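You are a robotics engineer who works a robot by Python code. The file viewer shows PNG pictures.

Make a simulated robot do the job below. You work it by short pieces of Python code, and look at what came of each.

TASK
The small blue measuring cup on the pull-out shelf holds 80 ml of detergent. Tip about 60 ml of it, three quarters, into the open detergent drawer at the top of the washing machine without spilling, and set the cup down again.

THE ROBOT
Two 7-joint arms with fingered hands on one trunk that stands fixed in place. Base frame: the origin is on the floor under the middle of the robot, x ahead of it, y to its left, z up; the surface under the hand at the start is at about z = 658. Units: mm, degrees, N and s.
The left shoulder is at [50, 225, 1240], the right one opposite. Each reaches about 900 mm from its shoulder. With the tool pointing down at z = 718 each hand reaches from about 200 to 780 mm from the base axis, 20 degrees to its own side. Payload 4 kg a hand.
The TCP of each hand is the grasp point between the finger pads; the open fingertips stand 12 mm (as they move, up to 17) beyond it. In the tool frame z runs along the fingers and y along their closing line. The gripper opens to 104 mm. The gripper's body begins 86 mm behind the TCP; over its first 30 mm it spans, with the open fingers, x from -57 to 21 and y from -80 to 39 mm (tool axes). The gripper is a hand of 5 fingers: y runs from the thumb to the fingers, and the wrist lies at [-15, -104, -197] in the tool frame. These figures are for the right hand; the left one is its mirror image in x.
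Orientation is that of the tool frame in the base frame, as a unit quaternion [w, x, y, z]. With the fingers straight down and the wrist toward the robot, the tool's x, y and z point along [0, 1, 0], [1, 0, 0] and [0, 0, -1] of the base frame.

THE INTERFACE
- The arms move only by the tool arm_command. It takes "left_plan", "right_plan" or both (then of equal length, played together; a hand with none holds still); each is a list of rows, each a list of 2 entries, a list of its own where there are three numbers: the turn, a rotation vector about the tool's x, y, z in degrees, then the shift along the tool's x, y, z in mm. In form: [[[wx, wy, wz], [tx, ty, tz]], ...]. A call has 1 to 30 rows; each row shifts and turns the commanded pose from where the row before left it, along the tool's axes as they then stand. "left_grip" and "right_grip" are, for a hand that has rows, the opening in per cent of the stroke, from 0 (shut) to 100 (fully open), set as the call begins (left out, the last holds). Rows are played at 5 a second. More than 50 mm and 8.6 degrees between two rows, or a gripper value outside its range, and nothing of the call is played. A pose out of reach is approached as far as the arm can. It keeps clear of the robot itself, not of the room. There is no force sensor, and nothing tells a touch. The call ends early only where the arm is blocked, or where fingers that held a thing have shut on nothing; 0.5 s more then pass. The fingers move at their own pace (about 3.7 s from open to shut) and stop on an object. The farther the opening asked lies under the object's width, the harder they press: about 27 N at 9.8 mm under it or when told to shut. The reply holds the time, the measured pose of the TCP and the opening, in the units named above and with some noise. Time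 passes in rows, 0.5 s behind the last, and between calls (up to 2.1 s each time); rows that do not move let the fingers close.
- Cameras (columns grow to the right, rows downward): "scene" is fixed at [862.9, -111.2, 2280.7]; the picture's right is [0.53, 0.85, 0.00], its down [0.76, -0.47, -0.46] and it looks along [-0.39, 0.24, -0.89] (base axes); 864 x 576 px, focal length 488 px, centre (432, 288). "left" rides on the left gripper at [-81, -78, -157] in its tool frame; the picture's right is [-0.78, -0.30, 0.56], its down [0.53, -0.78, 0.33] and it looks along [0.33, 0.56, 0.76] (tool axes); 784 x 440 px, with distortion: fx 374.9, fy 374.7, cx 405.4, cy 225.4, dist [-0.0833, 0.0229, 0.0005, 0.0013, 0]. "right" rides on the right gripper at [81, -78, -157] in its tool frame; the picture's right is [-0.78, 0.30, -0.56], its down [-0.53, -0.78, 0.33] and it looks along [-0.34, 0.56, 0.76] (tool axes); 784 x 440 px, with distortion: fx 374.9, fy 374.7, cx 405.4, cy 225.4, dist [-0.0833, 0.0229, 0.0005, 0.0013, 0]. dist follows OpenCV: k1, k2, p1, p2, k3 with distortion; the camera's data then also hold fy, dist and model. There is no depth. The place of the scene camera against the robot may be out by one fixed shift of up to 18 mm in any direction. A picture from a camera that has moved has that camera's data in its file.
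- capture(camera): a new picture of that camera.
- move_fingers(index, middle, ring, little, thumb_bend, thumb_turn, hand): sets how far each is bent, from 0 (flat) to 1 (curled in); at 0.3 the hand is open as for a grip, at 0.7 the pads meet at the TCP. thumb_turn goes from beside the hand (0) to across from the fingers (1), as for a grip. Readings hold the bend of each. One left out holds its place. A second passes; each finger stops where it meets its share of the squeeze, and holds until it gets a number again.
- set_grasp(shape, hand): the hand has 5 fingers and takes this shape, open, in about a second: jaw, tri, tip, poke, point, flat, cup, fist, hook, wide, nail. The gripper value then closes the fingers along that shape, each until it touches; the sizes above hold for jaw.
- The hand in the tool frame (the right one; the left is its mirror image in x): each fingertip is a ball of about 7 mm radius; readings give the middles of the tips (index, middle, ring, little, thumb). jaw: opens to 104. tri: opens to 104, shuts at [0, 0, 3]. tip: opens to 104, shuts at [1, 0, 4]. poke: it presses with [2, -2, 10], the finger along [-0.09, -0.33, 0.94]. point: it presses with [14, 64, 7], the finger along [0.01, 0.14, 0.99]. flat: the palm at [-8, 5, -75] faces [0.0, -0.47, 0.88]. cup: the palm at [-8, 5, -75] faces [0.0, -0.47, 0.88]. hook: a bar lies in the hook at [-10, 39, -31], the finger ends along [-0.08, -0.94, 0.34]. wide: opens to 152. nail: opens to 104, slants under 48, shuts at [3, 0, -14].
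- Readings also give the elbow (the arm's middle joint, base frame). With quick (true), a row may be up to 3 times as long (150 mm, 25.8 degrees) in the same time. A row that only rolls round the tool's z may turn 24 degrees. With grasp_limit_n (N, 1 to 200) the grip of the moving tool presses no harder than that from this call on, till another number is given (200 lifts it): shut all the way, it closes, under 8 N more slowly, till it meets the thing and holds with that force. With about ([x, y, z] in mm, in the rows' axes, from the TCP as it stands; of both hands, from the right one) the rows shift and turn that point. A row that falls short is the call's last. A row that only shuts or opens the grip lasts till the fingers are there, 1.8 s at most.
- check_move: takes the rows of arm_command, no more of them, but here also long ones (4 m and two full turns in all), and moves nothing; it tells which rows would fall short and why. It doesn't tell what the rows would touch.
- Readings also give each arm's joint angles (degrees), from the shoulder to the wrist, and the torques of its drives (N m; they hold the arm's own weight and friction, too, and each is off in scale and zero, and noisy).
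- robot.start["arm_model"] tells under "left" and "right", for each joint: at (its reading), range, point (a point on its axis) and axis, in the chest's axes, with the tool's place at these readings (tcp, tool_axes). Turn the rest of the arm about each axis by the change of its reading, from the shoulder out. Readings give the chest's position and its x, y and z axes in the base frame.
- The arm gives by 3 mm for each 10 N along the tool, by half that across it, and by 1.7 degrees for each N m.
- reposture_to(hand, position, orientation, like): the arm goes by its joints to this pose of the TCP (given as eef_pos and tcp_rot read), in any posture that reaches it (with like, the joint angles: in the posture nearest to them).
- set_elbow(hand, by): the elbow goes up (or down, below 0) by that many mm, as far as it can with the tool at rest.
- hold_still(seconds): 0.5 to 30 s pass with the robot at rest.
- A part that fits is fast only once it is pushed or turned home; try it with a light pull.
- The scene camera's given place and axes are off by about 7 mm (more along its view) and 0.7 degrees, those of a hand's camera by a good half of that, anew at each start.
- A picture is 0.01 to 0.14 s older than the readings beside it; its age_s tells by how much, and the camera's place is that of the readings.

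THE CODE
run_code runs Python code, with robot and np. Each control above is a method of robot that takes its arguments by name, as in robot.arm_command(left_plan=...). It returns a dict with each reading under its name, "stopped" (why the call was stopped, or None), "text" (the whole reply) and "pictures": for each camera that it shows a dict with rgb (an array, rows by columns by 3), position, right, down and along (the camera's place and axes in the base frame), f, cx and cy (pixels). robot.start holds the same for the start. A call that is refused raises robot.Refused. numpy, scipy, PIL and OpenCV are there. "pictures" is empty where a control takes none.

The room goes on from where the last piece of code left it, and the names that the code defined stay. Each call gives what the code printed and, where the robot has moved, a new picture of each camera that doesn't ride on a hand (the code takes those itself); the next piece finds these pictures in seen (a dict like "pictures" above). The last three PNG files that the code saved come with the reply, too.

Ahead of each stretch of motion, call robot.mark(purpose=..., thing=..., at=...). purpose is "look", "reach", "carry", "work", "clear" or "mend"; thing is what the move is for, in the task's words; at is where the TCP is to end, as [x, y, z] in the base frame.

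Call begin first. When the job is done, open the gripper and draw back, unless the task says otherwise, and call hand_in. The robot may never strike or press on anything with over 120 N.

Request:
begin()

```text
The code runs in /workdir/runs/start0.
time_s: 0.0
left_eef_pos: [424.0, 225.4, 1442.5]
left_tcp_rot: [0.001, 0.707, 0.707, 0.0]
left_gripper_width: 103.7
left_shape: jaw
left_bend: [0.3, 0.3, 0.3, 0.3, 0.3, 0.97]
left_fingertips: [[-6.2, 58.4, 2.7], [10.5, 58.8, 3.4], [28.1, 59.4, 0.3], [43.3, 57.1, -18.0], [0.1, -59.2, 2.2]]
left_joint angles: [-12.6, 135.6, 60.1, 96.7, 117.4, -87.7, 44.2]
left_joint torques: [9.33, 7.8, 3.52, -5.4, -0.6, 0.51, -0.09]
left_elbow: [117.0, 458.9, 1491.9]
right_eef_pos: [538.0, -224.3, 1442.6]
right_tcp_rot: [-0.001, 0.707, 0.707, 0.0]
right_gripper_width: 103.4
right_shape: jaw
right_bend: [0.3, 0.3, 0.3, 0.3, 0.3, 0.97]
right_fingertips: [[5.8, 57.7, 2.5], [-10.6, 58.7, 4.1], [-27.9, 59.5, 0.2], [-43.5, 56.6, -19.1], [-0.1, -58.7, 2.1]]
right_joint angles: [123.8, 37.4, -69.4, 77.7, 83.3, -107.6, 38.9]
right_joint torques: [17.7, -4.52, 6.17, -2.66, -0.66, 0.7, -0.06]
right_elbow: [289.9, -424.2, 1409.6]
chest position: [0.5, -0.3, 1240.0]
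chest axes: [[1.0, 0.0, 0.0], [0.0, 1.0, 0.0], [0.0, 0.0, 1.0]]
at 0 s; pictures: scene
```

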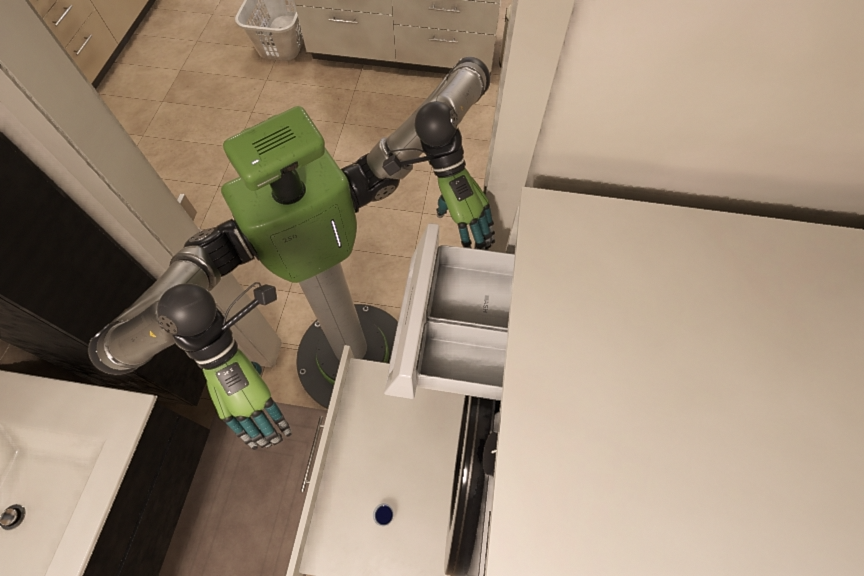

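```python
from PIL import Image
import cv2
print(robot.start.keys())
print(robot.start['arm_model'])
sc=robot.start['pictures']['scene']
print({k:v for k,v in sc.items() if k!='rgb'})
L=robot.capture(camera='left');R=robot.capture(camera='right')
print(L['text'])
pl=L['pictures']['left'];pr=R['pictures']['right']
for p in (pl,pr): print({k:v for k,v in p.items() if k!='rgb'})
Image.fromarray(pl['rgb']).resize((1568,880),Image.LANCZOS).save('l.png')
Image.fromarray(pr['rgb']).resize((1568,880),Image.LANCZOS).save('r.png')
Image.fromarray(sc['rgb']).crop((270,190,580,576)).resize((1240,1544),Image.LANCZOS).save('s.png')
```

```text
dict_keys(['stopped', 'text', 'time_s', 'left_eef_pos', 'left_tcp_rot', 'left_gripper_width', 'left_shape', 'left_bend', 'left_fingertips', 'left_joint angles', 'left_joint torques', 'left_elbow', 'right_eef_pos', 'right_tcp_rot', 'right_gripper_width', 'right_shape', 'right_bend', 'right_fingertips', 'right_joint angles', 'right_joint torques', 'right_elbow', 'chest position', 'chest axes', 'pictures', 'arm_model'])
{'left': {'at': [-12.63, 135.55, 60.11, 96.7, 117.45, -87.66, 44.25], 'range': [[-66.0, 170.0], [-23.0, 147.0], [-147.0, 147.0], [2.0, 144.0], [-164.0, 164.0], [-115.0, 115.0], [-172.0, 172.0]], 'point': [[50.0, 155.0, 0.0], [50.0, 225.0, 0.0], [66.4, 298.5, 73.1], [117.0, 457.7, 253.5], [184.6, 396.6, 310.6], [318.4, 240.3, 400.1], [351.5, 240.3, 356.2]], 'axis': [[0.0, -1.0, 0.0], [0.9758, 0.0, -0.2187], [-0.1561, -0.7002, -0.6966], [0.7697, 0.3557, -0.5301], [-0.5965, 0.6964, -0.3989], [-0.5564, -0.7171, -0.4197], [-0.6022, 0.0, 0.7983]], 'slides': [False, False, False, False, False, False, False], 'tcp': [423.0, 225.3, 202.9], 'tool_axes': [[-0.0008, 1.0, -0.0007], [1.0, 0.0008, 0.0005], [0.0005, -0.0007, -1.0]]}, 'right': {'at':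 [123.82, 37.38, -69.45, 77.69, 83.34, -107.59, 38.91], 'range': [[-66.0, 170.0], [-23.0, 147.0], [-147.0, 147.0], [2.0, 144.0], [-164.0, 164.0], [-115.0, 115.0], [-172.0, 172.0]], 'point': [[50.0, -155.0, 0.0], [50.0, -225.0, 0.0], [119.3, -288.7, 46.4], [286.6, -422.6, 166.9], [341.8, -374.5, 245.7], [434.1, -240.4, 400.1], [467.1, -240.4, 356.2]], 'axis': [[0.0, -1.0, 0.0], [0.5565, 0.0, -0.8308], [0.6602, -0.607, 0.4423], [-0.6982, -0.279, 0.6594], [0.4113, 0.5976, 0.6883], [0.5012, -0.779, 0.3769], [0.6015, 0.0004, -0.7989]], 'slides': [False, False, False, False, False, False, False], 'tcp': [538.4, -225.3, 202.9], 'tool_axes': [[0.0007, 1.0, 0.0011], [1.0, -0.0007, -0.0005], [-0.0005, 0.0011, -1.0]]}}
{'position': array([ 862.9, -111.2, 2280.7]), 'right': array([0.5267, 0.85  , 0.    ]), 'down': array([ 0.7555, -0.4682, -0.4584]), 'along': array([-0.3896,  0.2414, -0.8888]), 'f': 488.1, 'cx': 432.0, 'cy': 288.0, 'age_s': 0.109}
taken
{'position': array([ 344.6,  142.7, 1599.3]), 'right': array([-0.2943, -0.7768, -0.5567]), 'down': array([-0.7773,  0.5334, -0.3335]), 'along': array([ 0.556 ,  0.3347, -0.7608]), 'f': 374.9, 'cx': 405.4, 'cy': 225.4, 'fy': 374.7, 'dist': array([-0.0833,  0.0229,  0.0005,  0.0013,  0.    ]), 'model': 'radial', 'age_s': 0.02}
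{'position': array([ 460., -144., 1601.]), 'right': array([ 0.2952, -0.7771,  0.5558]), 'down': array([-0.7782, -0.5331, -0.3322]), 'along': array([ 0.5544, -0.3344, -0.7621]), 'f': 374.9, 'cx': 405.4, 'cy': 225.4, 'fy': 374.7, 'dist': array([-0.0833,  0.0229,  0.0005,  0.0013,  0.    ]), 'model': 'radial', 'age_s': 0.021}
at 0 s; pictures: l.png, r.png, s.png
```

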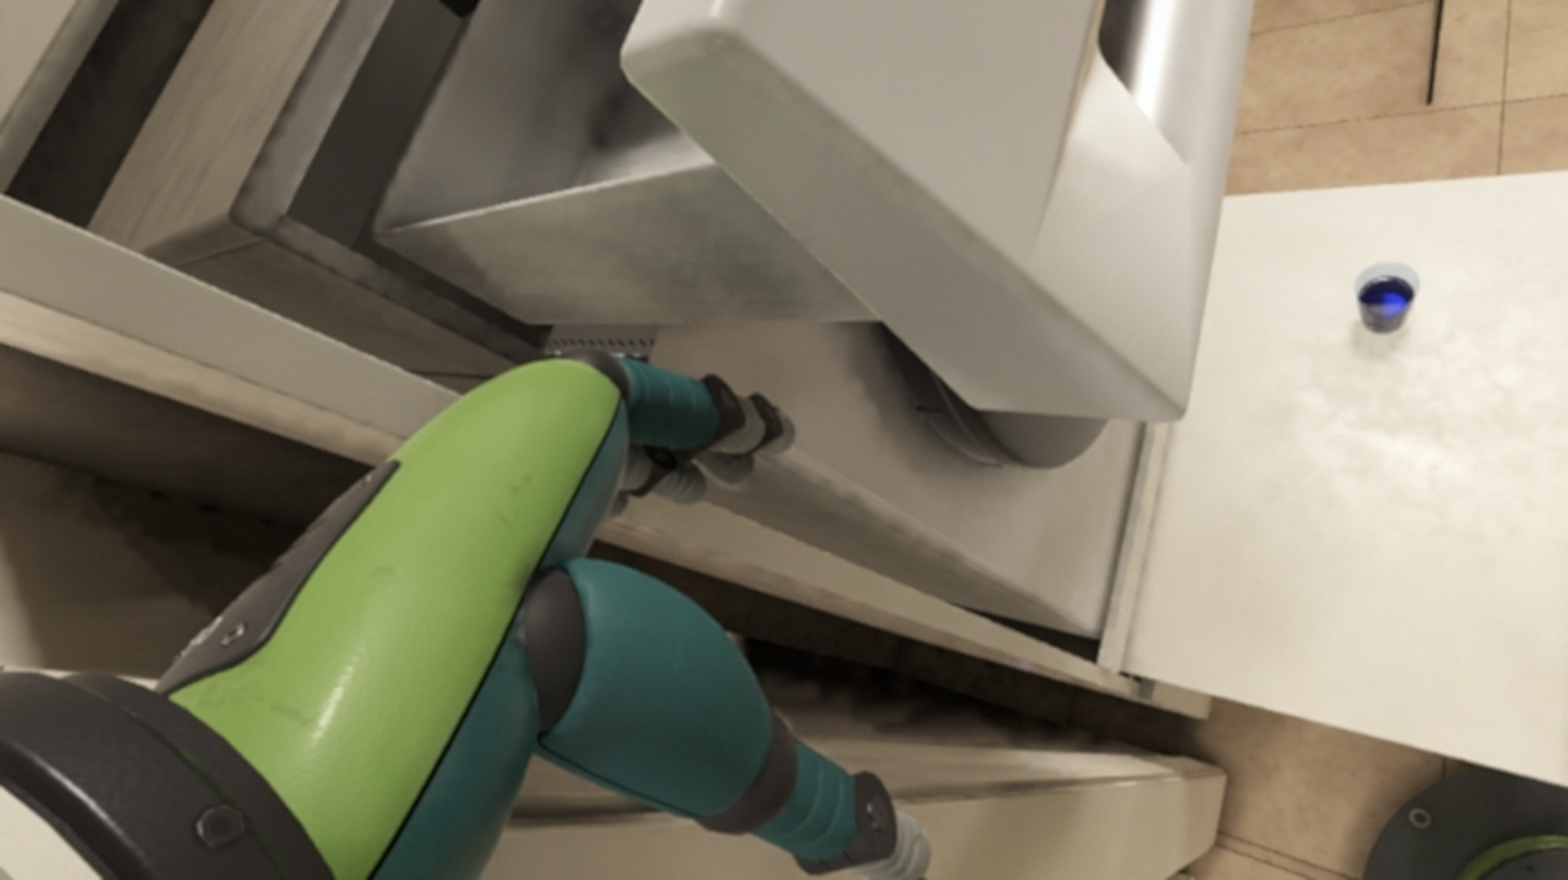

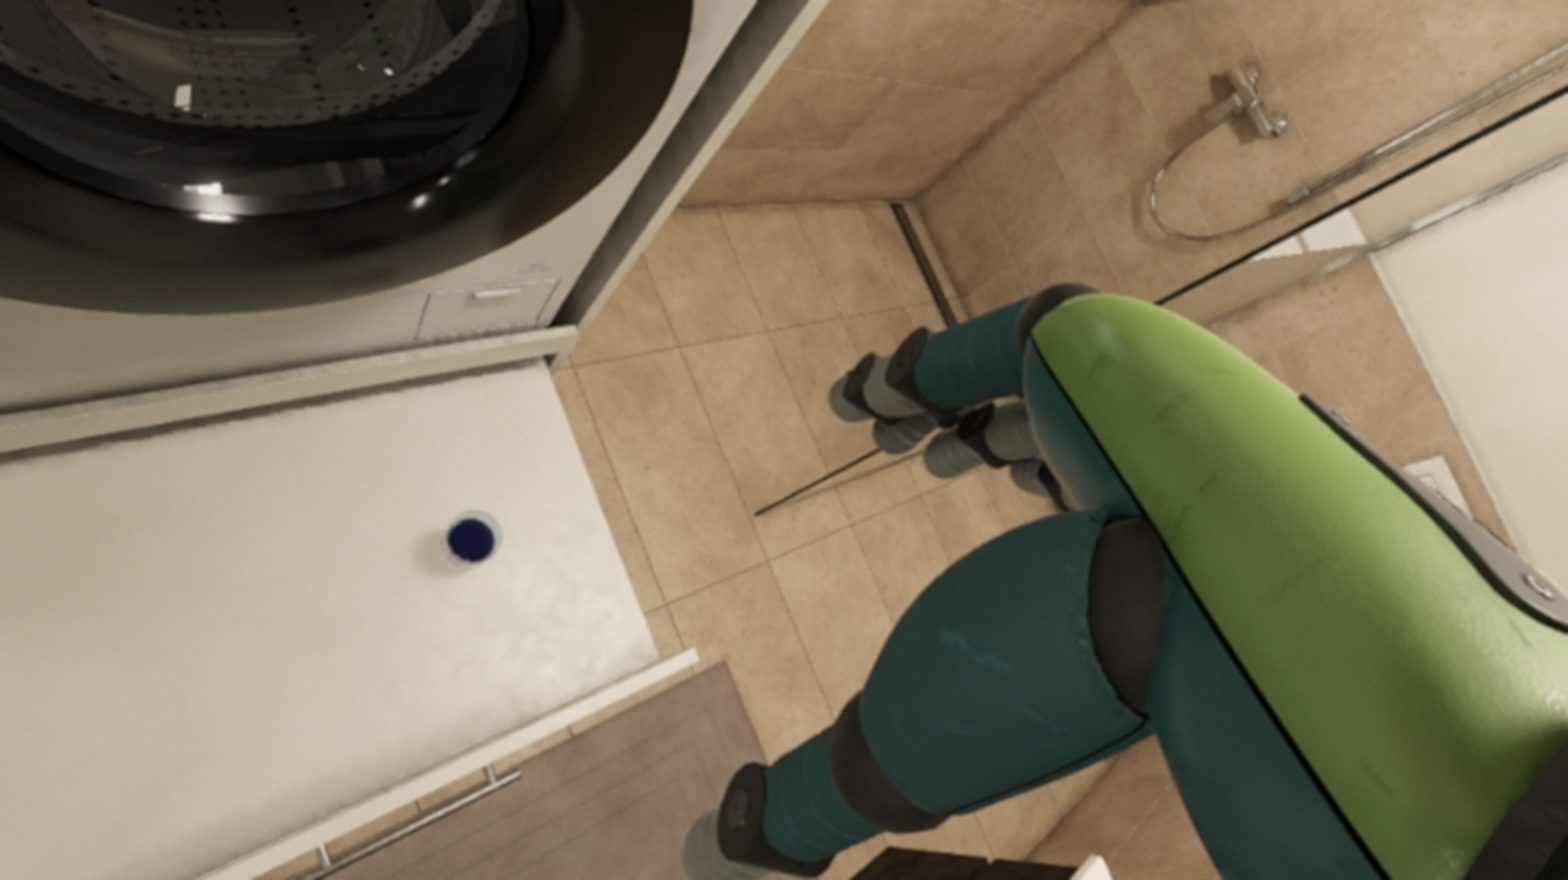

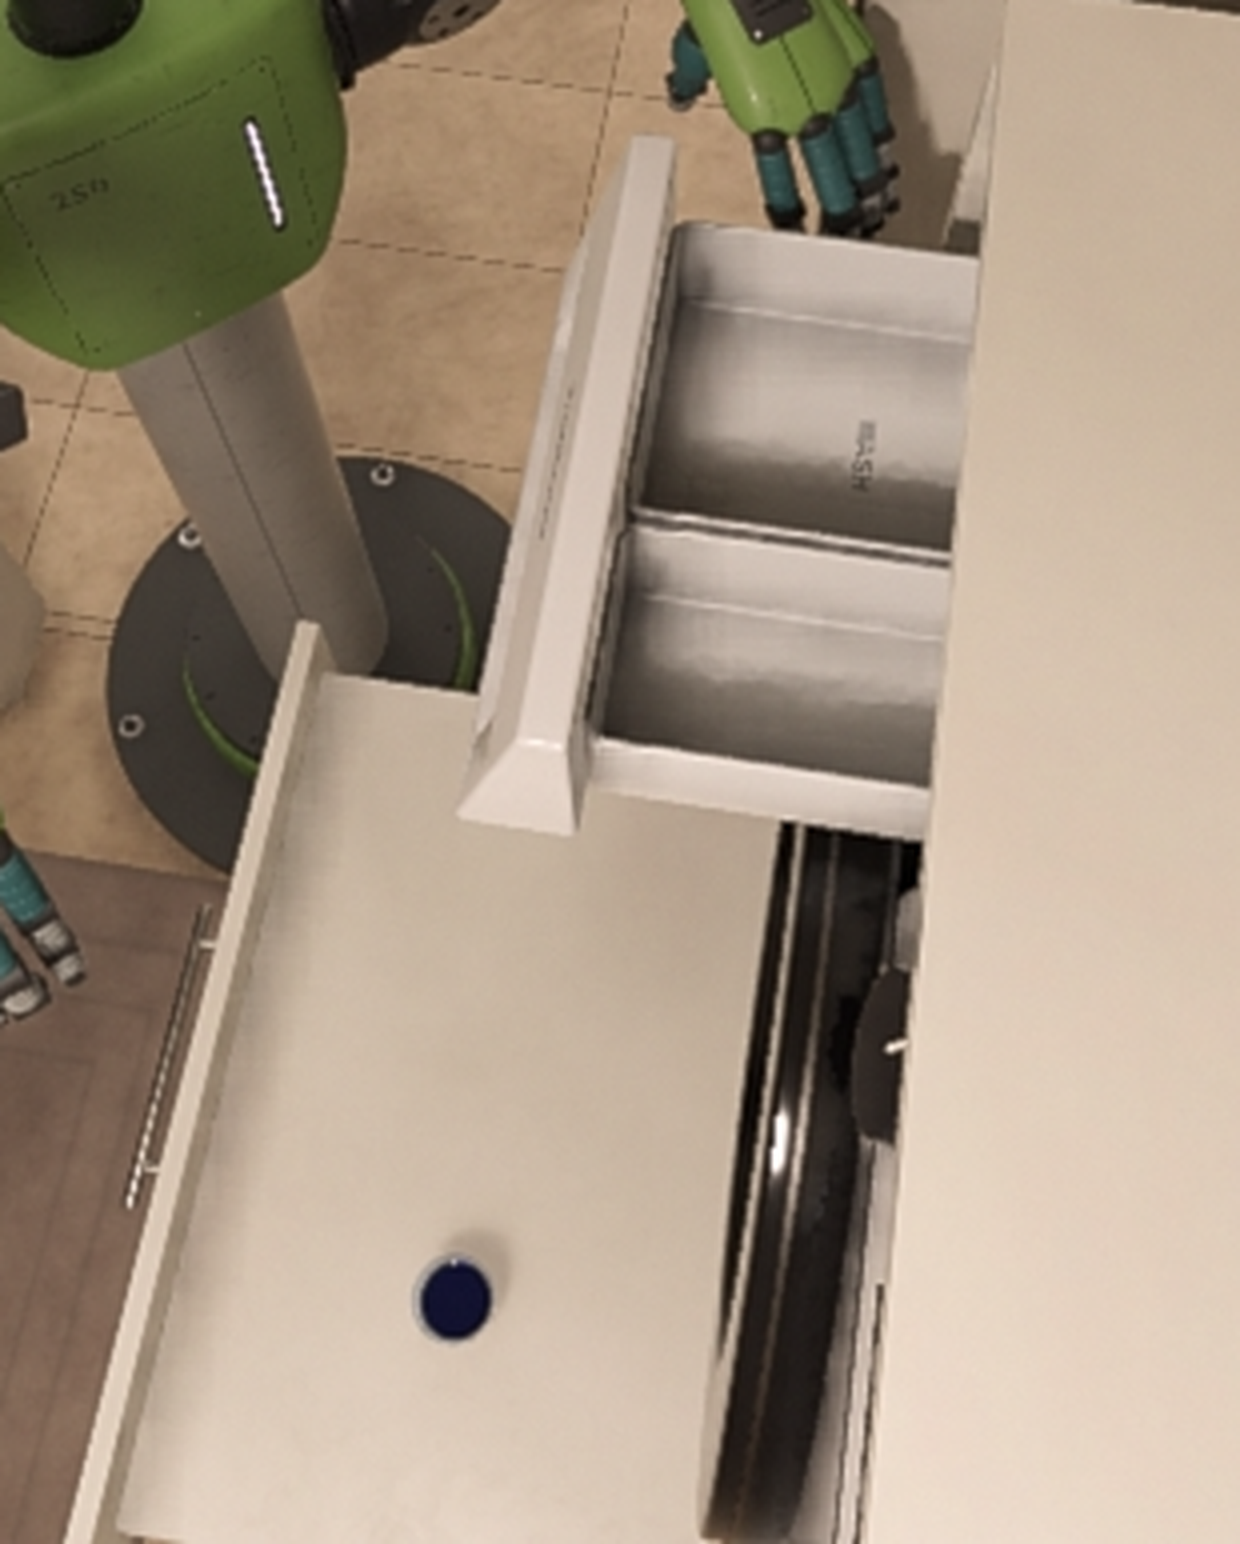

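```python
from scipy.spatial.transform import Rotation as Rot
from scipy.optimize import least_squares
np.set_printoptions(precision=2,suppress=True)
def ray(p,u,v):
    if 'dist' in p:
        K=np.array([[p['f'],0,p['cx']],[0,p['fy'],p['cy']],[0,0,1]])
        x,y=cv2.undistortPoints(np.array([[[u,v]]],float),K,np.array(p['dist']))[0,0]
    else:
        x=(u-p['cx'])/p['f'];y=(v-p['cy'])/p['f']
    d=p['along']+x*p['right']+y*p['down']
    return np.array(p['position'],float),d/np.linalg.norm(d)
def proj(p,X):
    X=np.atleast_2d(X)-p['position']
    z=X@p['along'];x=X@p['right']/z;y=X@p['down']/z
    if 'dist' in p:
        k1,k2,p1,p2,k3=p['dist'];r2=x*x+y*y;k=1+k1*r2+k2*r2**2+k3*r2**3
        x,y=x*k+2*p1*x*y+p2*(r2+2*x*x),y*k+p1*(r2+2*y*y)+2*p2*x*y
    return np.c_[p['cx']+p['f']*x,p['cy']+p.get('fy',p['f'])*y]
def atz(p,u,v,z):
    o,d=ray(p,u,v);return o+d*(z-o[2])/d[2]
def tri(*obs):
    A=np.zeros((3,3));b=np.zeros(3);rs=[]
    for p,u,v in obs:
        o,d=ray(p,u,v);M=np.eye(3)-np.outer(d,d);A+=M;b+=M@o;rs.append((o,M))
    X=np.linalg.solve(A,b)
    return X,[round(float(np.linalg.norm(M@(X-o))),1) for o,M in rs]
def crop(p,u,v,h,s,name=None):
    im=Image.fromarray(p['rgb']).crop((u-h,v-h,u+h,v+h)).resize((2*h*s,2*h*s),Image.BICUBIC)
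    if name: im.save(name)
    return im
ims=[crop(sc,384,515,25,12),crop(pl,693,150,25,12),crop(pr,236,270,25,12)]
Image.fromarray(np.hstack([np.array(i) for i in ims])).save('c.png')
print(tri((sc,383.3,514.6),(pl,693,147),(pr,235.5,269.5)))
print(tri((pl,693,147),(pr,235.5,269.5)))
```

```text
(array([ 734.76, -185.47,  696.65]), [13.5, 5.2, 8.5])
(array([ 734.24, -177.73,  701.85]), [1.5, 1.5])
at 0 s; pictures: c.png
```

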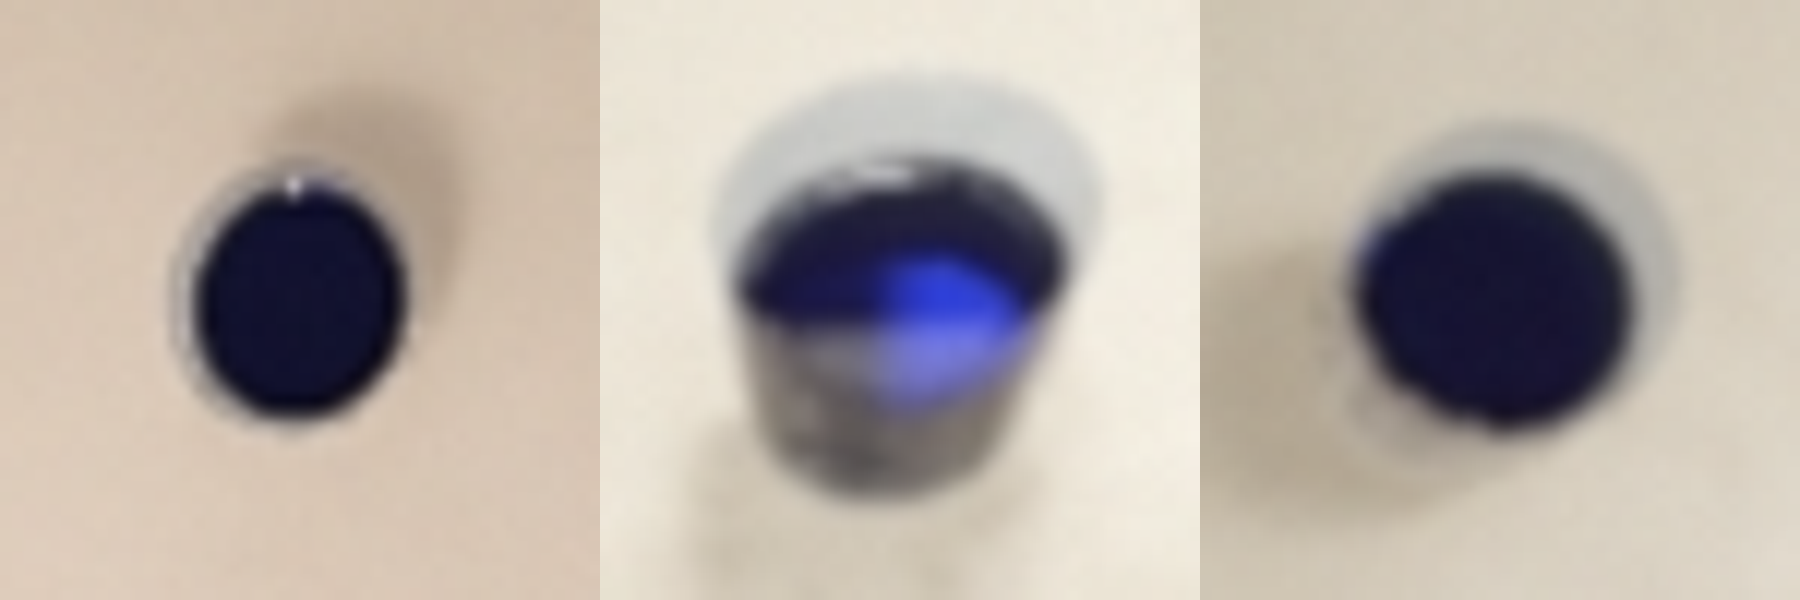

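```python
from PIL import ImageDraw
def grid(p,u0,v0,u1,v1,s,name,step=10,pts=None,lines=None):
    im=Image.fromarray(p['rgb']).crop((u0,v0,u1,v1)).resize(((u1-u0)*s,(v1-v0)*s),Image.BICUBIC)
    d=ImageDraw.Draw(im)
    f=lambda q:((q[0]-u0+.5)*s,(q[1]-v0+.5)*s)
    for u in range((u0//step+1)*step,u1,step):
        x=f((u,0))[0];d.line([(x,0),(x,8)],fill='red');d.text((x+2,8),str(u),fill='red')
    for v in range((v0//step+1)*step,v1,step):
        y=f((0,v))[1];d.line([(0,y),(8,y)],fill='red');d.text((10,y-5),str(v),fill='red')
    if pts is not None:
        for q in proj(p,np.array(pts)):
            x,y=f(q);d.ellipse([x-2,y-2,x+2,y+2],fill='red')
    for l in (lines or []):
        d.line([f(q) for q in proj(p,np.array(l))],fill='lime')
    if name: im.save(name)
    return im
def pose(r,h):
    q=r[h+'_tcp_rot'];return np.array(r[h+'_eef_pos'],float),Rot.from_quat([q[1],q[2],q[3],q[0]]).as_matrix()
S=robot.start
pts=[]
for h in ('left','right'):
    P,Rm=pose(S,h);pts+=list(P+np.array(S[h+'_fingertips'])@Rm.T)
pts+=[pl['position'],pr['position'],[318.4,240.3,1640.1],[434.1,-240.4,1640.1]]
grid(sc,140,260,320,460,6,'a.png',pts=pts)
grid(sc,370,90,540,410,5,'b.png',pts=pts)
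print(tri((sc,438.5,224.5),(pl,311,28)),tri((sc,428,224),(pl,362,15)))
print(tri((sc,299.5,573),(pr,329.5,329.5)))
for u,v in [(273,179),(329.5,329.5),(0,232),(348,325)]: print(atz(pr,u,v,658))
for u,v in [(562,336),(783,390),(612,98),(783,86)]: print(atz(pl,u,v,658))
for u,v in [(350,358),(299.5,573)]: print(atz(sc,u,v,658))
```

```text
(array([ 443.21,  164.12, 1557.92]), [1.8, 1.8]) (array([ 431.64,  150.19, 1556.41]), [2.7, 2.7])
(array([ 734.74, -478.27,  629.03]), [8.3, 8.3])
[1020.5  -133.15  658.  ]
[ 728.25 -460.2   658.  ]
[589.53 231.61 658.  ]
[ 762.29 -503.5   658.  ]
[513.32 283.74 658.  ]
[265.62 -13.75 658.  ]
[ 993.44 -145.76  658.  ]
[ 765.72 -406.44  658.  ]
[234.36 -57.73 658.  ]
[ 734.59 -479.84  658.  ]
at 0 s; pictures: a.png, b.png
```

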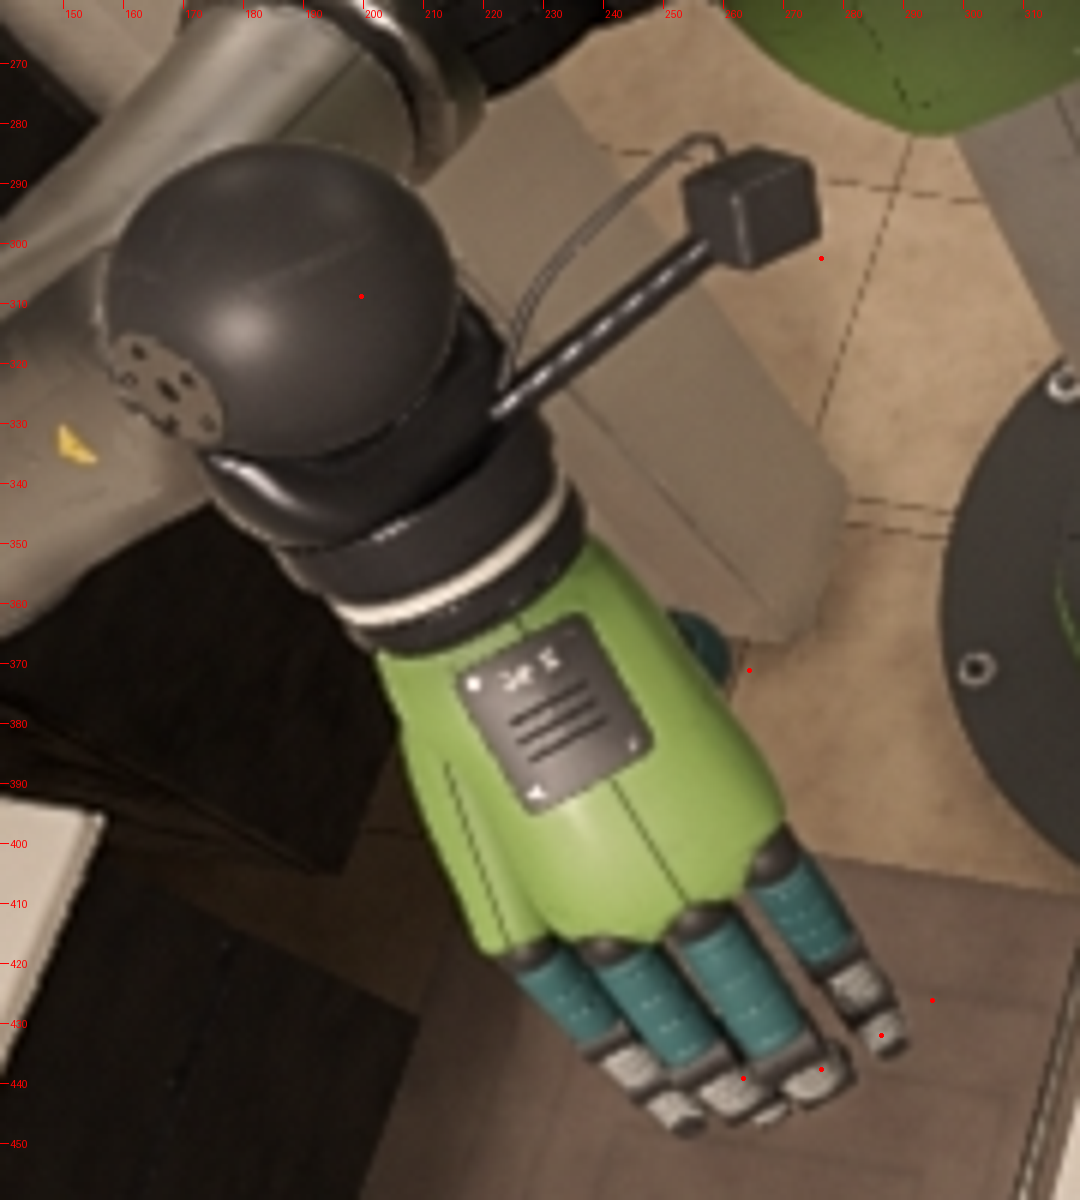

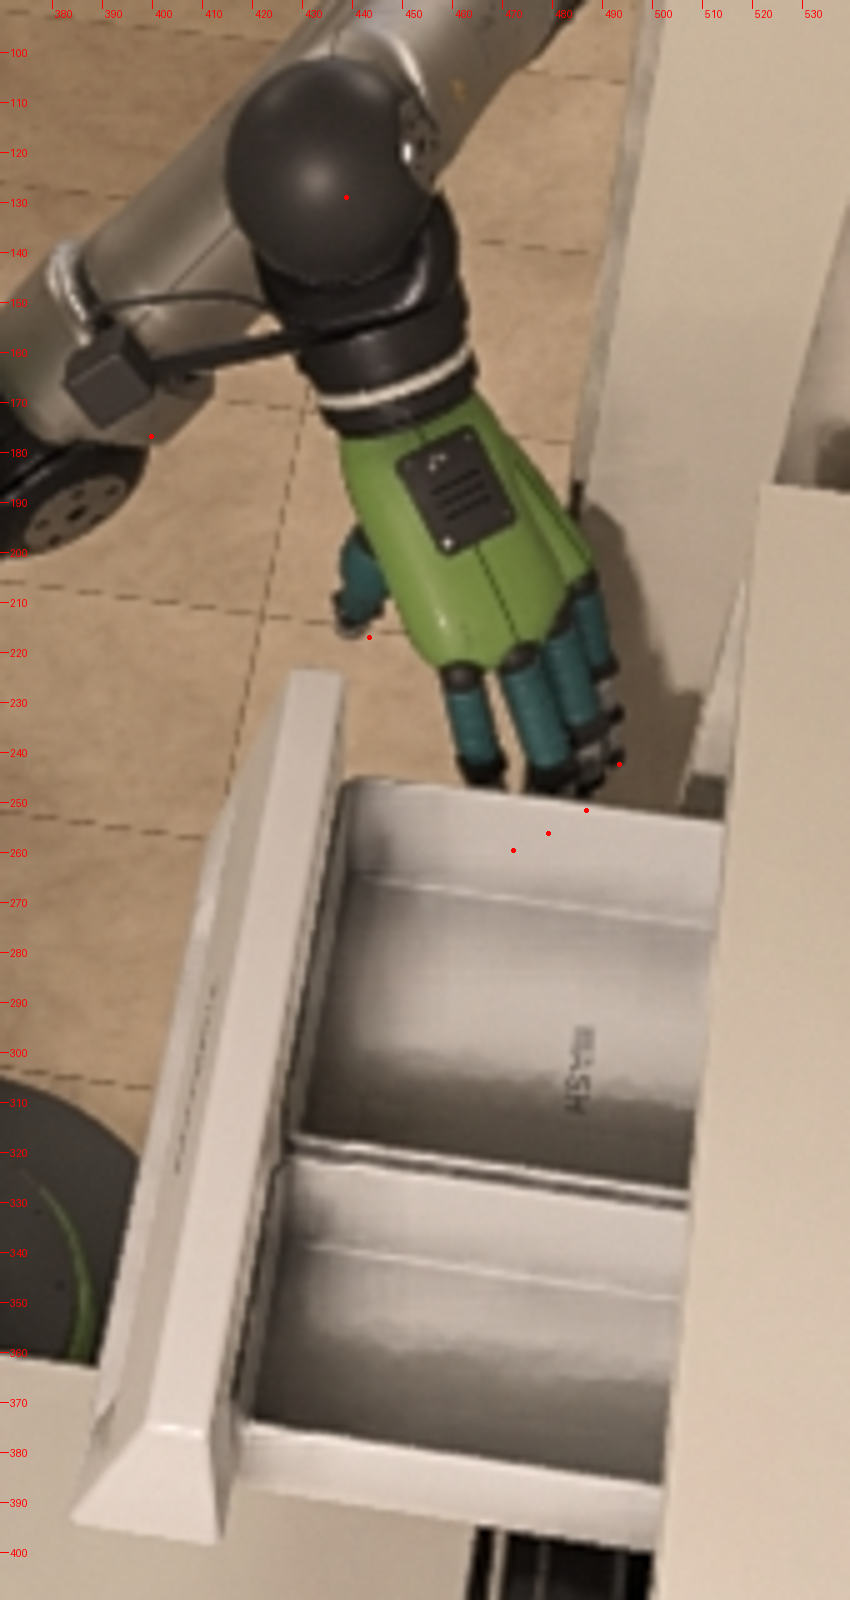

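```python
def adj(p,x):
    q=dict(p);Rr=Rot.from_rotvec(np.radians(x[3:6])).as_matrix()
    q['position']=p['position']+x[:3]
    for k in('right','down','along'): q[k]=Rr@p[k]
    return q
known=[([434.1,-240.4,1640.1],(186,309.3)),([318.4,240.3,1640.1],(436,124)),(pts[5],(286.5,431.5)),(pts[4],(440,213.5))]
def res(x):
    s=adj(sc,x[:6]);l=adj(pl,x[6:12]);r=adj(pr,x[12:18]);o=[]
    for X,uv in known:o+=list((proj(s,X)[0]-uv)/1.0)
    C=x[18:21]
    o+=list((proj(s,C)[0]-(383.5,514.6))/.5)+list((proj(l,C)[0]-(692.8,148))/.5)+list((proj(r,C)[0]-(235.1,269.7))/.5)
    K=np.r_[x[21:23],658]
    o+=list((proj(s,K)[0]-(299.2,572.5))/1)+list((proj(r,K)[0]-(329.2,329.2))/1)
    D=x[23:26]
    o+=list((proj(s,D)[0]-(438.3,223.7))/1)+list((proj(l,D)[0]-(310,26))/3)
    o+=list(x[:3]/12)+list(x[3:6]/.6)+list(x[6:9]/3)+list(x[9:12]/.35)+list(x[12:15]/3)+list(x[15:18]/.35)
    return np.array(o)
x0=np.r_[np.zeros(18),734,-178,700,728,-460,443,164,1557]
so=least_squares(res,x0);print(so.x,'\n',so.fun)
scadj=so.x[:6];sc2=adj(sc,scadj);pl2=adj(pl,so.x[6:12]);pr2=adj(pr,so.x[12:18])
zt=so.x[25]
for n,uv in dict(pa=(438.3,223.7),pb=(427.5,223.3),pc=(398.5,375),pd=(411,375.5)).items(): print(n,atz(sc2,*uv,zt))
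# far wall top edge: intersect planes
def plane(p,a,b):
    o,d1=ray(p,*a);_,d2=ray(p,*b);n=np.cross(d1,d2);return o,n/np.linalg.norm(n)
def hit(p,uv,pl_):
    o,d=ray(p,*uv);return o+d*((pl_[0]-o)@pl_[1])/(d@pl_[1])
PLw=plane(pl2,(190,118),(356,81))
print('far wall',hit(sc2,(442,245),PLw),hit(sc2,(514,254),PLw))
PLs=plane(sc2,(442,245),(514,254))
print(hit(pl2,(190,118),PLs),hit(pl2,(356,81),PLs))
for z in (1520,1535):
  for n,uv in dict(w1=(439,246),w2=(514,254),w3=(428,317),w4=(507,327),o1=(418,374),o2=(502,386)).items(): print(n,atz(sc2,*uv,z))
for z in (1580,1620):
  for uv in [(522,186),(485,575)]: print('top',atz(sc2,*uv,z))
```

```text
[ -11.03    4.95  -24.      0.39   -0.25   -0.22    0.51   -1.17    0.35
   -0.21   -0.15   -0.05   -0.1    -0.78   -0.71   -0.1     0.05    0.02
  730.69 -178.96  711.14  728.44 -459.41  448.85  165.33 1557.58] 
 [ 0.15  0.11 -0.45 -0.39 -0.1  -0.6   0.09  1.38  0.6  -0.18  0.03 -0.12
  0.25  0.34 -0.81 -0.02 -0.5  -0.58  0.06 -0.05  0.03 -0.01 -0.92  0.41
 -2.    0.65 -0.42 -0.37  0.17 -0.39  0.12 -0.61 -0.42 -0.13 -0.03 -0.26
 -0.24 -0.29  0.15  0.07]
pa [ 448.92  165.16 1557.58]
pb [ 438.4   149.71 1557.58]
pc [ 645.68  -28.94 1557.58]
pd [ 656.06  -13.68 1557.58]
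far wall [ 467.85  161.94 1517.08] [ 550.91  260.12 1517.5 ]
[ 584.36  299.67 1517.67] [ 479.21  175.37 1517.13]
w1 [ 468.33  155.21 1520.  ]
w2 [ 551.93  258.89 1520.  ]
w3 [ 575.11   66.03 1520.  ]
w4 [ 658.24  166.28 1520.  ]
o1 [ 649.22    1.78 1520.  ]
o2 [ 733.82  101.77 1520.  ]
w1 [ 476.14  149.89 1535.  ]
w2 [ 558.03  251.45 1535.  ]
w3 [ 580.75   62.52 1535.  ]
w4 [ 662.19  160.73 1535.  ]
o1 [ 653.35   -0.42 1535.  ]
o2 [ 736.22   97.54 1535.  ]
top [ 471.51  323.87 1580.  ]
top [ 920.38  -67.73 1580.  ]
top [ 493.99  298.45 1620.  ]
top [ 916.33  -70.   1620.  ]
at 0 s; pictures: none, as the robot has not moved
```

```python
th=np.linspace(0,2*np.pi,361)
def circ(c,r,ax=(0,0,1)):
    ax=np.array(ax,float);ax/=np.linalg.norm(ax);a=np.cross(ax,[0.1,1,0.03]);a/=np.linalg.norm(a);b=np.cross(ax,a)
    return np.array(c)+r*(np.outer(np.cos(th),a)+np.outer(np.sin(th),b))
def sd(poly,q):
    h=cv2.convexHull(poly.astype(np.float32),returnPoints=False)[:,0];P=poly[h];Q=np.roll(P,-1,0);E=Q-P;ln=np.linalg.norm(E,axis=1);k=ln>1e-6
    P=P[k];E=E[k]/ln[k,None];N=np.c_[E[:,1],-E[:,0]]
    if np.mean(np.sum(N*(P-P.mean(0)),1))<0:N=-N
    return np.max(np.atleast_2d(q)@N.T-np.sum(P*N,1),axis=1)
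fl=lambda a:(np.array(a)-(600,0))/12+(668,125)-.5
fr=lambda a:(np.array(a)-(1200,0))/12+(211,245)-.5
def res(x):
    cx,cy,z0,H,rb,rt,hl,rl=x
    rim=circ((cx,cy,z0+H),rt);bot=circ((cx,cy,z0),rb);lq=circ((cx,cy,z0+hl),rl)
    o=list(sd(proj(pl2,rim),fl([(910,72),(712,222),(1103,190),(880,325),(780,115),(1050,115)])))
    o+=list(sd(proj(pl2,lq),fl([(900,155),(740,285),(1066,260),(900,408)])))
    o+=list(sd(proj(pl2,np.r_[rim,bot]),fl([(880,503),(762,440),(1003,430)])))
    o+=list(sd(proj(pr2,rim),fr([(1520,120),(1682,270),(1350,270),(1630,165)])))
    o+=list(sd(proj(pr2,lq),fr([(1490,172),(1633,305),(1357,290),(1500,432)])))
    o.append((z0-658)/10)
    return o
so=least_squares(res,[731,-179,658,65,22,30,45,27]);print(so.x,so.fun)
def Rgrasp(az,phi=35,rho=8):
    # az: azimuth of wrist->TCP line
    ph,ro=np.radians([phi,rho]);u=np.array([np.cos(ph)*np.cos(ro),np.sin(ro),-np.sin(ph)*np.cos(ro)])
    return Rfrom(u,az)
def Rfrom(u,az):
    u=u/np.linalg.norm(u)
    a=np.array([15,104,197.]);a-=u*(a@u);a/=np.linalg.norm(a)
    T=np.c_[a,np.cross(u,a),u];return Rot.from_euler('z',az,degrees=True).as_matrix()@T.T
AM=S['arm_model']['right']
def fk(q):
    Rr=np.eye(3);t=np.zeros(3);P=[]
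    for i in range(7):
        p=np.array(AM['point'][i]);a=np.array(AM['axis'][i]);a/=np.linalg.norm(a)
        P.append(Rr@p+t+[0,0,1240])
        Ri=Rot.from_rotvec(a*np.radians(q[i]-AM['at'][i])).as_matrix()
        t=t+Rr@(p-Ri@p);Rr=Rr@Ri
    return Rr@AM['tcp']+t+[0,0,1240],Rr@np.array(AM['tool_axes']).T,np.array(P)
rg=np.array(AM['range'])
def ik(P,Rm,q0):
    def f(q):
        p,r,_=fk(q);return np.r_[p-P,300*Rot.from_matrix(r@Rm.T).as_rotvec(),0.03*(q-q0)]
    s=least_squares(f,np.clip(q0,rg[:,0]+.1,rg[:,1]-.1),bounds=(rg[:,0],rg[:,1]));return s.x,np.linalg.norm(s.fun[:6])
def rows(poses,P0,R0):
    o=[]
    for P,Rm in poses:
        o.append([np.degrees(Rot.from_matrix(R0.T@Rm).as_rotvec()).tolist(),(R0.T@(P-P0)).tolist()]);P0,R0=P,Rm
    return o
for az in (0,10,20):
    Rg=Rgrasp(az);print(Rg,ik(np.array([731,-179,698.]),Rg,np.array(S['right_joint angles'])))
P0,R0=pose(S,'right');print(np.degrees(Rot.from_matrix(R0.T@Rgrasp(10)).magnitude()))
```

```text
[ 730.92 -177.91  661.29   78.44   19.69   27.97   51.13   25.31] [-0.41  0.59  0.63 -1.5  -0.17 -0.64  0.35 -0.43  0.06  0.39 -0.23  0.49
 -0.32 -0.15  0.36  1.03 -0.21 -0.16  0.16 -0.37  0.16  0.33]
[[ 0.41  0.56  0.72]
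 [ 0.42 -0.82  0.4 ]
 [ 0.81  0.14 -0.57]] (array([ 33.98,   8.37, -45.22,  35.75, -64.5 , -28.2 , 172.  ]), np.float64(0.671582875739818))
[[ 0.33  0.69  0.64]
 [ 0.48 -0.71  0.52]
 [ 0.81  0.14 -0.57]] (array([ 30.41,   7.33, -26.78,  37.27, -85.28, -11.36, 172.  ]), np.float64(4.078887397725202))
[[ 0.24  0.81  0.54]
 [ 0.53 -0.57  0.62]
 [ 0.81  0.14 -0.57]] (array([ 41.21,  15.31, -66.68,  29.53,  77.98,  15.42,  43.65]), np.float64(0.0763707188112114))
68.0699705799502
at 0 s; pictures: none, as the robot has not moved
```

```python
from scipy.spatial.transform import Slerp
def prof(n,ramp=0.25):
    t=(np.arange(n)+.5)/n;v=np.minimum(1,np.minimum(t,1-t)/ramp);v=np.sin(v*np.pi/2)
    return np.cumsum(v)/v.sum()
def line(P0,R0,P1,R1,n,ramp=.25):
    s=np.clip(prof(n,ramp),0,1);sl=Slerp([0,1],Rot.from_matrix([R0,R1]))
    return [(P0+(P1-P0)*k,sl(k).as_matrix()) for k in s]
G=np.array([731,-178,706.])
for az in (0,10,20):
    Rg=Rgrasp(az,32,6);pre=G-95*Rg[:,2]
    ps=line(P0,R0,pre,Rg,20)+line(pre,Rg,G,Rg,5)
    c=robot.check_move(right_plan=rows(ps,P0,R0));print(az,c['text'],[k for k in c])
    q=np.array(S['right_joint angles'])
    for i,(P,Rm) in enumerate(ps):
        q,e=ik(P,Rm,q)
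        if i%4==0:print(q,round(e,1),fk(q)[2][3])
```

```text
0 every row is in reach
right fingertips at the last pose, as now bent (base frame): [[768.0, -225.0, 716.0], [762.0, -231.0, 701.0], [753.0, -239.0, 689.0], [732.0, -251.0, 686.0], [702.0, -129.0, 699.0]] ['stopped', 'text', 'every row is in reach', 'right fingertips at the last pose, as now bent (base frame)', 'pictures']
[ 123.02   38.11  -69.34   79.29   83.25 -106.94   40.3 ] 0.0 [ 286.75 -426.29 1402.2 ]
[108.43  50.98 -70.56 102.52  75.48 -91.72  62.15] 0.0 [ 270.84 -485.05 1320.54]
[ 87.2   60.   -76.96 117.64  49.3  -71.59  91.72] 0.0 [ 241.83 -518.36 1235.09]
[ 62.28  56.35 -81.18 112.27  10.63 -59.54 126.6 ] 0.0 [ 237.62 -505.4  1144.85]
[ 42.21  41.54 -79.05  86.98 -22.93 -52.81 161.43] 0.0 [ 237.54 -442.38 1038.87]
[ 34.85  30.85 -71.3   69.5  -36.28 -46.97 172.  ] 0.0 [ 232.48 -388.2   989.11]
[ 31.03   6.15 -33.85  37.71 -72.44 -25.36 172.  ] 0.2 [ 244.12 -251.39  949.31]
10 every row is in reach
right fingertips at the last pose, as now bent (base frame): [[775.0, -218.0, 716.0], [771.0, -225.0, 701.0], [763.0, -235.0, 689.0], [744.0, -250.0, 686.0], [694.0, -135.0, 699.0]] ['stopped', 'text', 'every row is in reach', 'right fingertips at the last pose, as now bent (base frame)', 'pictures']
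[ 123.     38.11  -69.32   79.22   83.3  -106.93   40.19] 0.0 [ 286.8  -426.29 1402.14]
[108.01  51.26 -70.08 101.29  76.96 -90.9   59.55] 0.0 [ 270.12 -486.23 1318.68]
[ 86.5   61.43 -75.77 115.24  54.1  -66.95  84.84] 0.0 [ 234.34 -523.09 1233.62]
[ 60.53  59.   -77.74 109.5   16.29 -48.71 117.93] 0.0 [ 223.57 -514.93 1146.75]
[ 35.92  43.43 -67.5   84.28 -24.35 -36.08 152.98] 0.0 [ 212.7  -452.21 1028.37]
[ 31.11  32.51 -61.87  66.93 -43.85 -29.99 169.76] 0.0 [ 215.41 -398.22  984.04]
[ 28.52   5.3  -18.88  39.43 -89.35  -8.85 172.  ] 4.1 [ 233.24 -250.86  942.29]
20 every row is in reach
right fingertips at the last pose, as now bent (base frame): [[781.0, -210.0, 716.0], [778.0, -218.0, 701.0], [772.0, -229.0, 689.0], [756.0, -247.0, 686.0], [687.0, -143.0, 699.0]] ['stopped', 'text', 'every row is in reach', 'right fingertips at the last pose, as now bent (base frame)', 'pictures']
[ 122.99   38.11  -69.3    79.15   83.34 -106.92   40.08] 0.0 [ 286.85 -426.27 1402.09]
[107.61  51.38 -69.64  99.92  78.41 -90.22  56.89] 0.0 [ 270.07 -486.73 1317.11]
[ 85.91  62.2  -74.72 112.27  59.56 -63.15  77.27] 0.0 [ 230.2  -525.59 1232.37]
[ 59.7   60.4  -75.13 105.4   25.7  -38.85 105.94] 0.0 [ 216.31 -519.77 1148.7 ]
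[ 29.18  41.56 -52.17  79.05 -13.13 -18.46 130.12] 0.0 [ 193.43 -445.37 1008.17]
[ 22.68  25.63 -34.23  61.03 -27.9   -5.2  129.43] 0.0 [ 188.72 -366.25  950.72]
[ 31.63   5.64 -12.56  32.28 -36.98   8.9  111.3 ] 0.0 [ 249.44 -255.06  953.29]
at 0 s; pictures: scene
```

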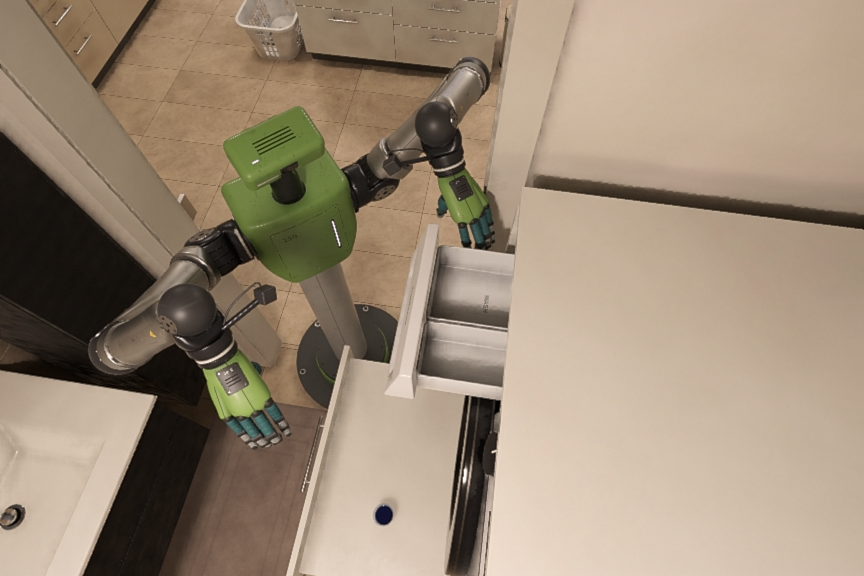

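```python
print('door frame',atz(sc2,270,366,0),'sink',atz(sc2,156,396,850))
Rg=Rgrasp(8,32,6);pre=G-100*Rg[:,2]+[0,0,10]
cur=[P0,R0]
def show(r):
    P,Rm=pose(r,'right')
    print('t',r['time_s'],'stop',r['stopped'],'P',P,'dP',P-cur[0],'dR',np.degrees(Rot.from_matrix(Rm@cur[1].T).as_rotvec()),'w',r['right_gripper_width'])
    print(' q',r['right_joint angles'],'elbow',r['right_elbow'],'\n bend',r['right_bend'],r['right_fingertips'])
def go(ps,**k):
    rw=rows(ps,*cur)
    r=robot.arm_command(right_plan=rw,**k);cur[:]=ps[-1];show(r);return r
robot.mark(purpose='reach',thing='small blue measuring cup',at=G.tolist())
r=go(line(P0,R0,pre,Rg,20))
print(r['text'])
p1=robot.capture(camera='right')['pictures']['right'];r1=r
grid(p1,0,0,784,440,2,'r.png',50,lines=[circ((731,-178,739.7),28),circ((731,-178,661),19.7)])
```

```text
door frame [-176.99 -357.06    0.  ] sink [ 120.58 -578.57  850.  ]
t 4.7 stop None P [ 663.1 -230.1  768.4] dP [-0.13 -0.82 -0.3 ] dR [-0.06 -0.09  0.15] w 103.5
 q [26.1, 34.3, -54.5, 74.5, -38.7, -32.3, 159.8] elbow [194.1, -410.6, 975.6] 
 bend [0.3, 0.3, 0.3, 0.3, 0.3, 0.97] [[5.8, 57.7, 2.5], [-10.6, 58.7, 4.1], [-27.9, 59.5, 0.2], [-43.5, 56.6, -19.1], [-0.1, -58.7, 2.1]]
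time_s: 4.7
left_eef_pos: [424.0, 225.5, 1442.5]
left_tcp_rot: [0.001, 0.706, 0.708, 0.0]
left_gripper_width: 103.7
left_shape: jaw
left_bend: [0.3, 0.3, 0.3, 0.3, 0.3, 0.97]
left_fingertips: [[-6.2, 58.4, 2.7], [10.5, 58.8, 3.4], [28.1, 59.4, 0.3], [43.3, 57.1, -18.0], [0.1, -59.2, 2.2]]
left_joint angles: [-12.6, 135.5, 60.1, 96.7, 117.4, -87.7, 44.2]
left_joint torques: [9.21, 7.92, 3.4, -5.58, -0.58, 0.52, -0.09]
left_elbow: [117.0, 458.9, 1491.9]
right_eef_pos: [663.1, -230.1, 768.4]
right_tcp_rot: [-0.126, 0.809, 0.33, 0.47]
right_gripper_width: 103.5
right_shape: jaw
right_bend: [0.3, 0.3, 0.3, 0.3, 0.3, 0.97]
right_fingertips: [[5.8, 57.7, 2.5], [-10.6, 58.7, 4.1], [-27.9, 59.5, 0.2], [-43.5, 56.6, -19.1], [-0.1, -58.7, 2.1]]
right_joint angles: [26.1, 34.3, -54.5, 74.5, -38.7, -32.3, 159.8]
right_joint torques: [16.29, 7.63, 6.05, 6.44, -0.8, -0.42, -0.16]
right_elbow: [194.1, -410.6, 975.6]
right joints allow a turn about the tool's z of: [160.0, -20.0]
chest position: [0.5, -0.3, 1240.0]
chest axes: [[1.0, 0.0, 0.0], [0.0, 1.0, 0.0], [0.0, 0.0, 1.0]]
at 5 s; pictures: scene, r.png
```

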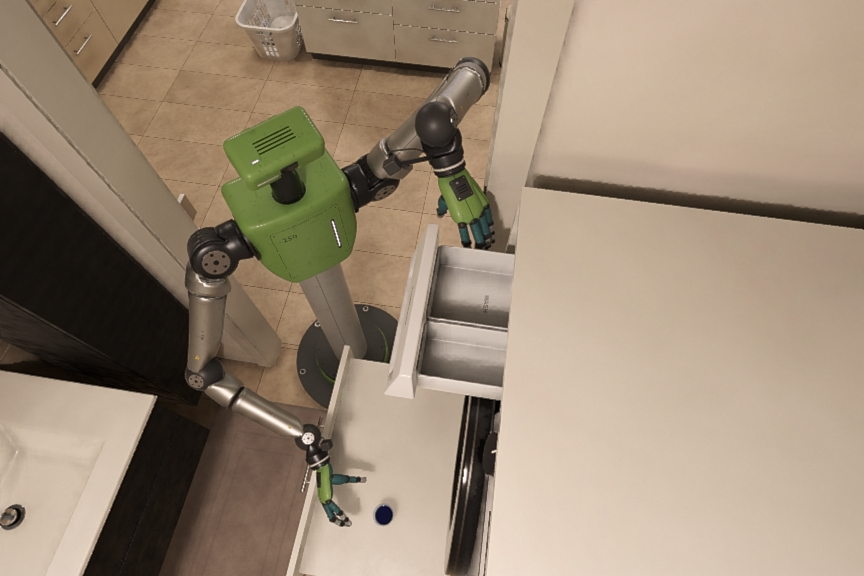

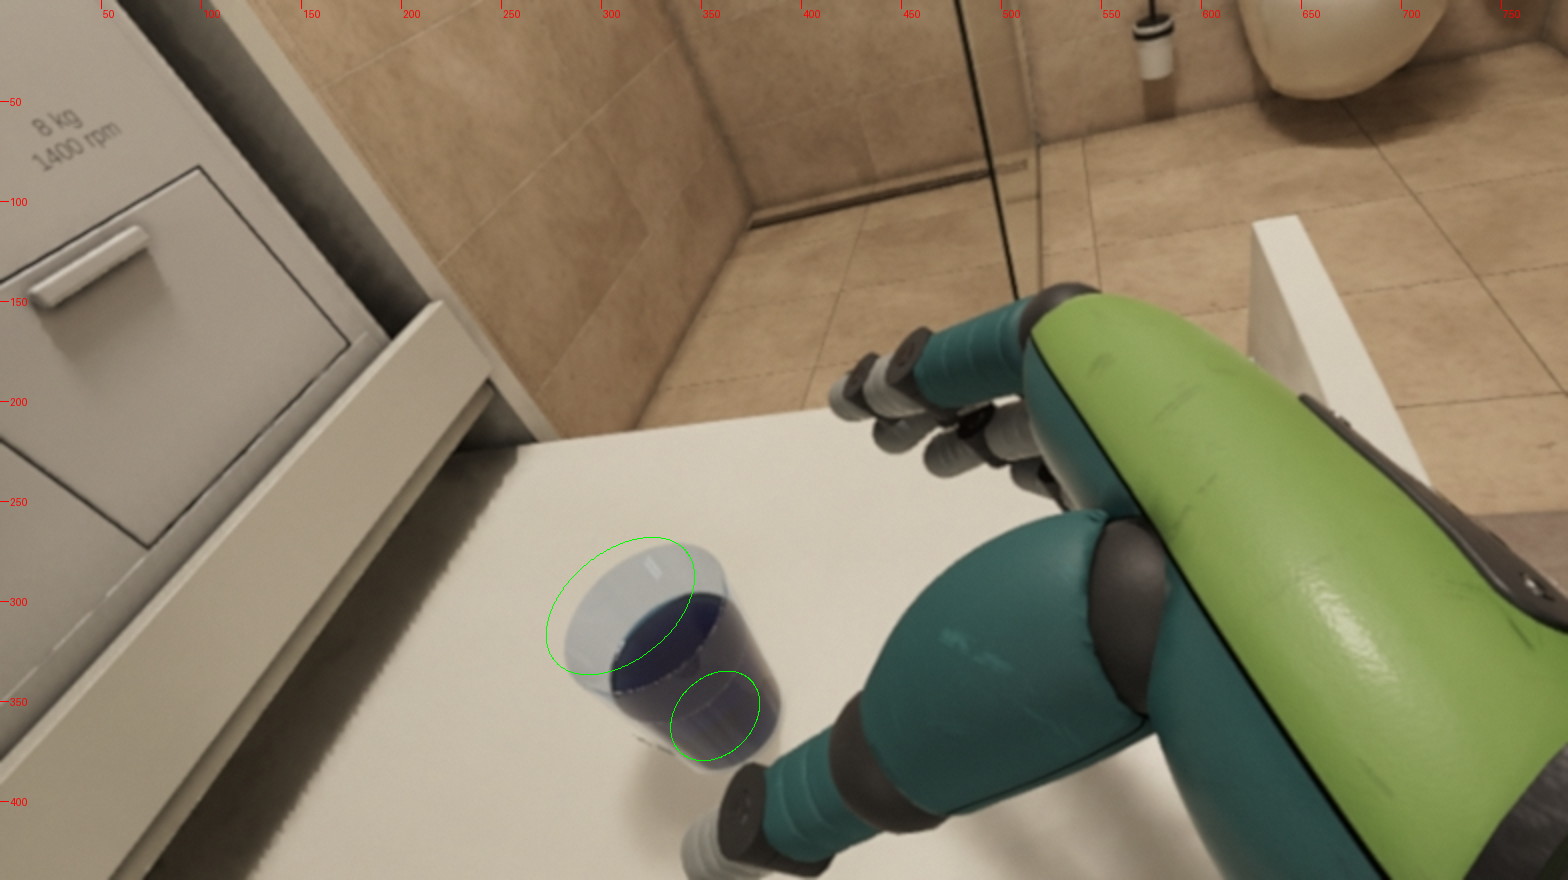

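```python
def cap(cam='right',n=4):
    ps=[robot.capture(camera=cam)['pictures'][cam] for _ in range(n)]
    p=dict(ps[-1]);p['rgb']=np.mean([q['rgb'].astype(float) for q in ps],0).round().astype(np.uint8)
    for k in ('position','right','down','along'):p[k]=np.mean([q[k] for q in ps],0)
    return p
p1=cap()
grid(p1,270,260,405,395,9,'r.png',10)
P,Rm=pose(r1,'right')
grid(p1,320,160,560,440,4,'a.png',10,pts=P+np.array(r1['right_fingertips'])@Rm.T)
```

```text
at 5 s; pictures: r.png, a.png
```

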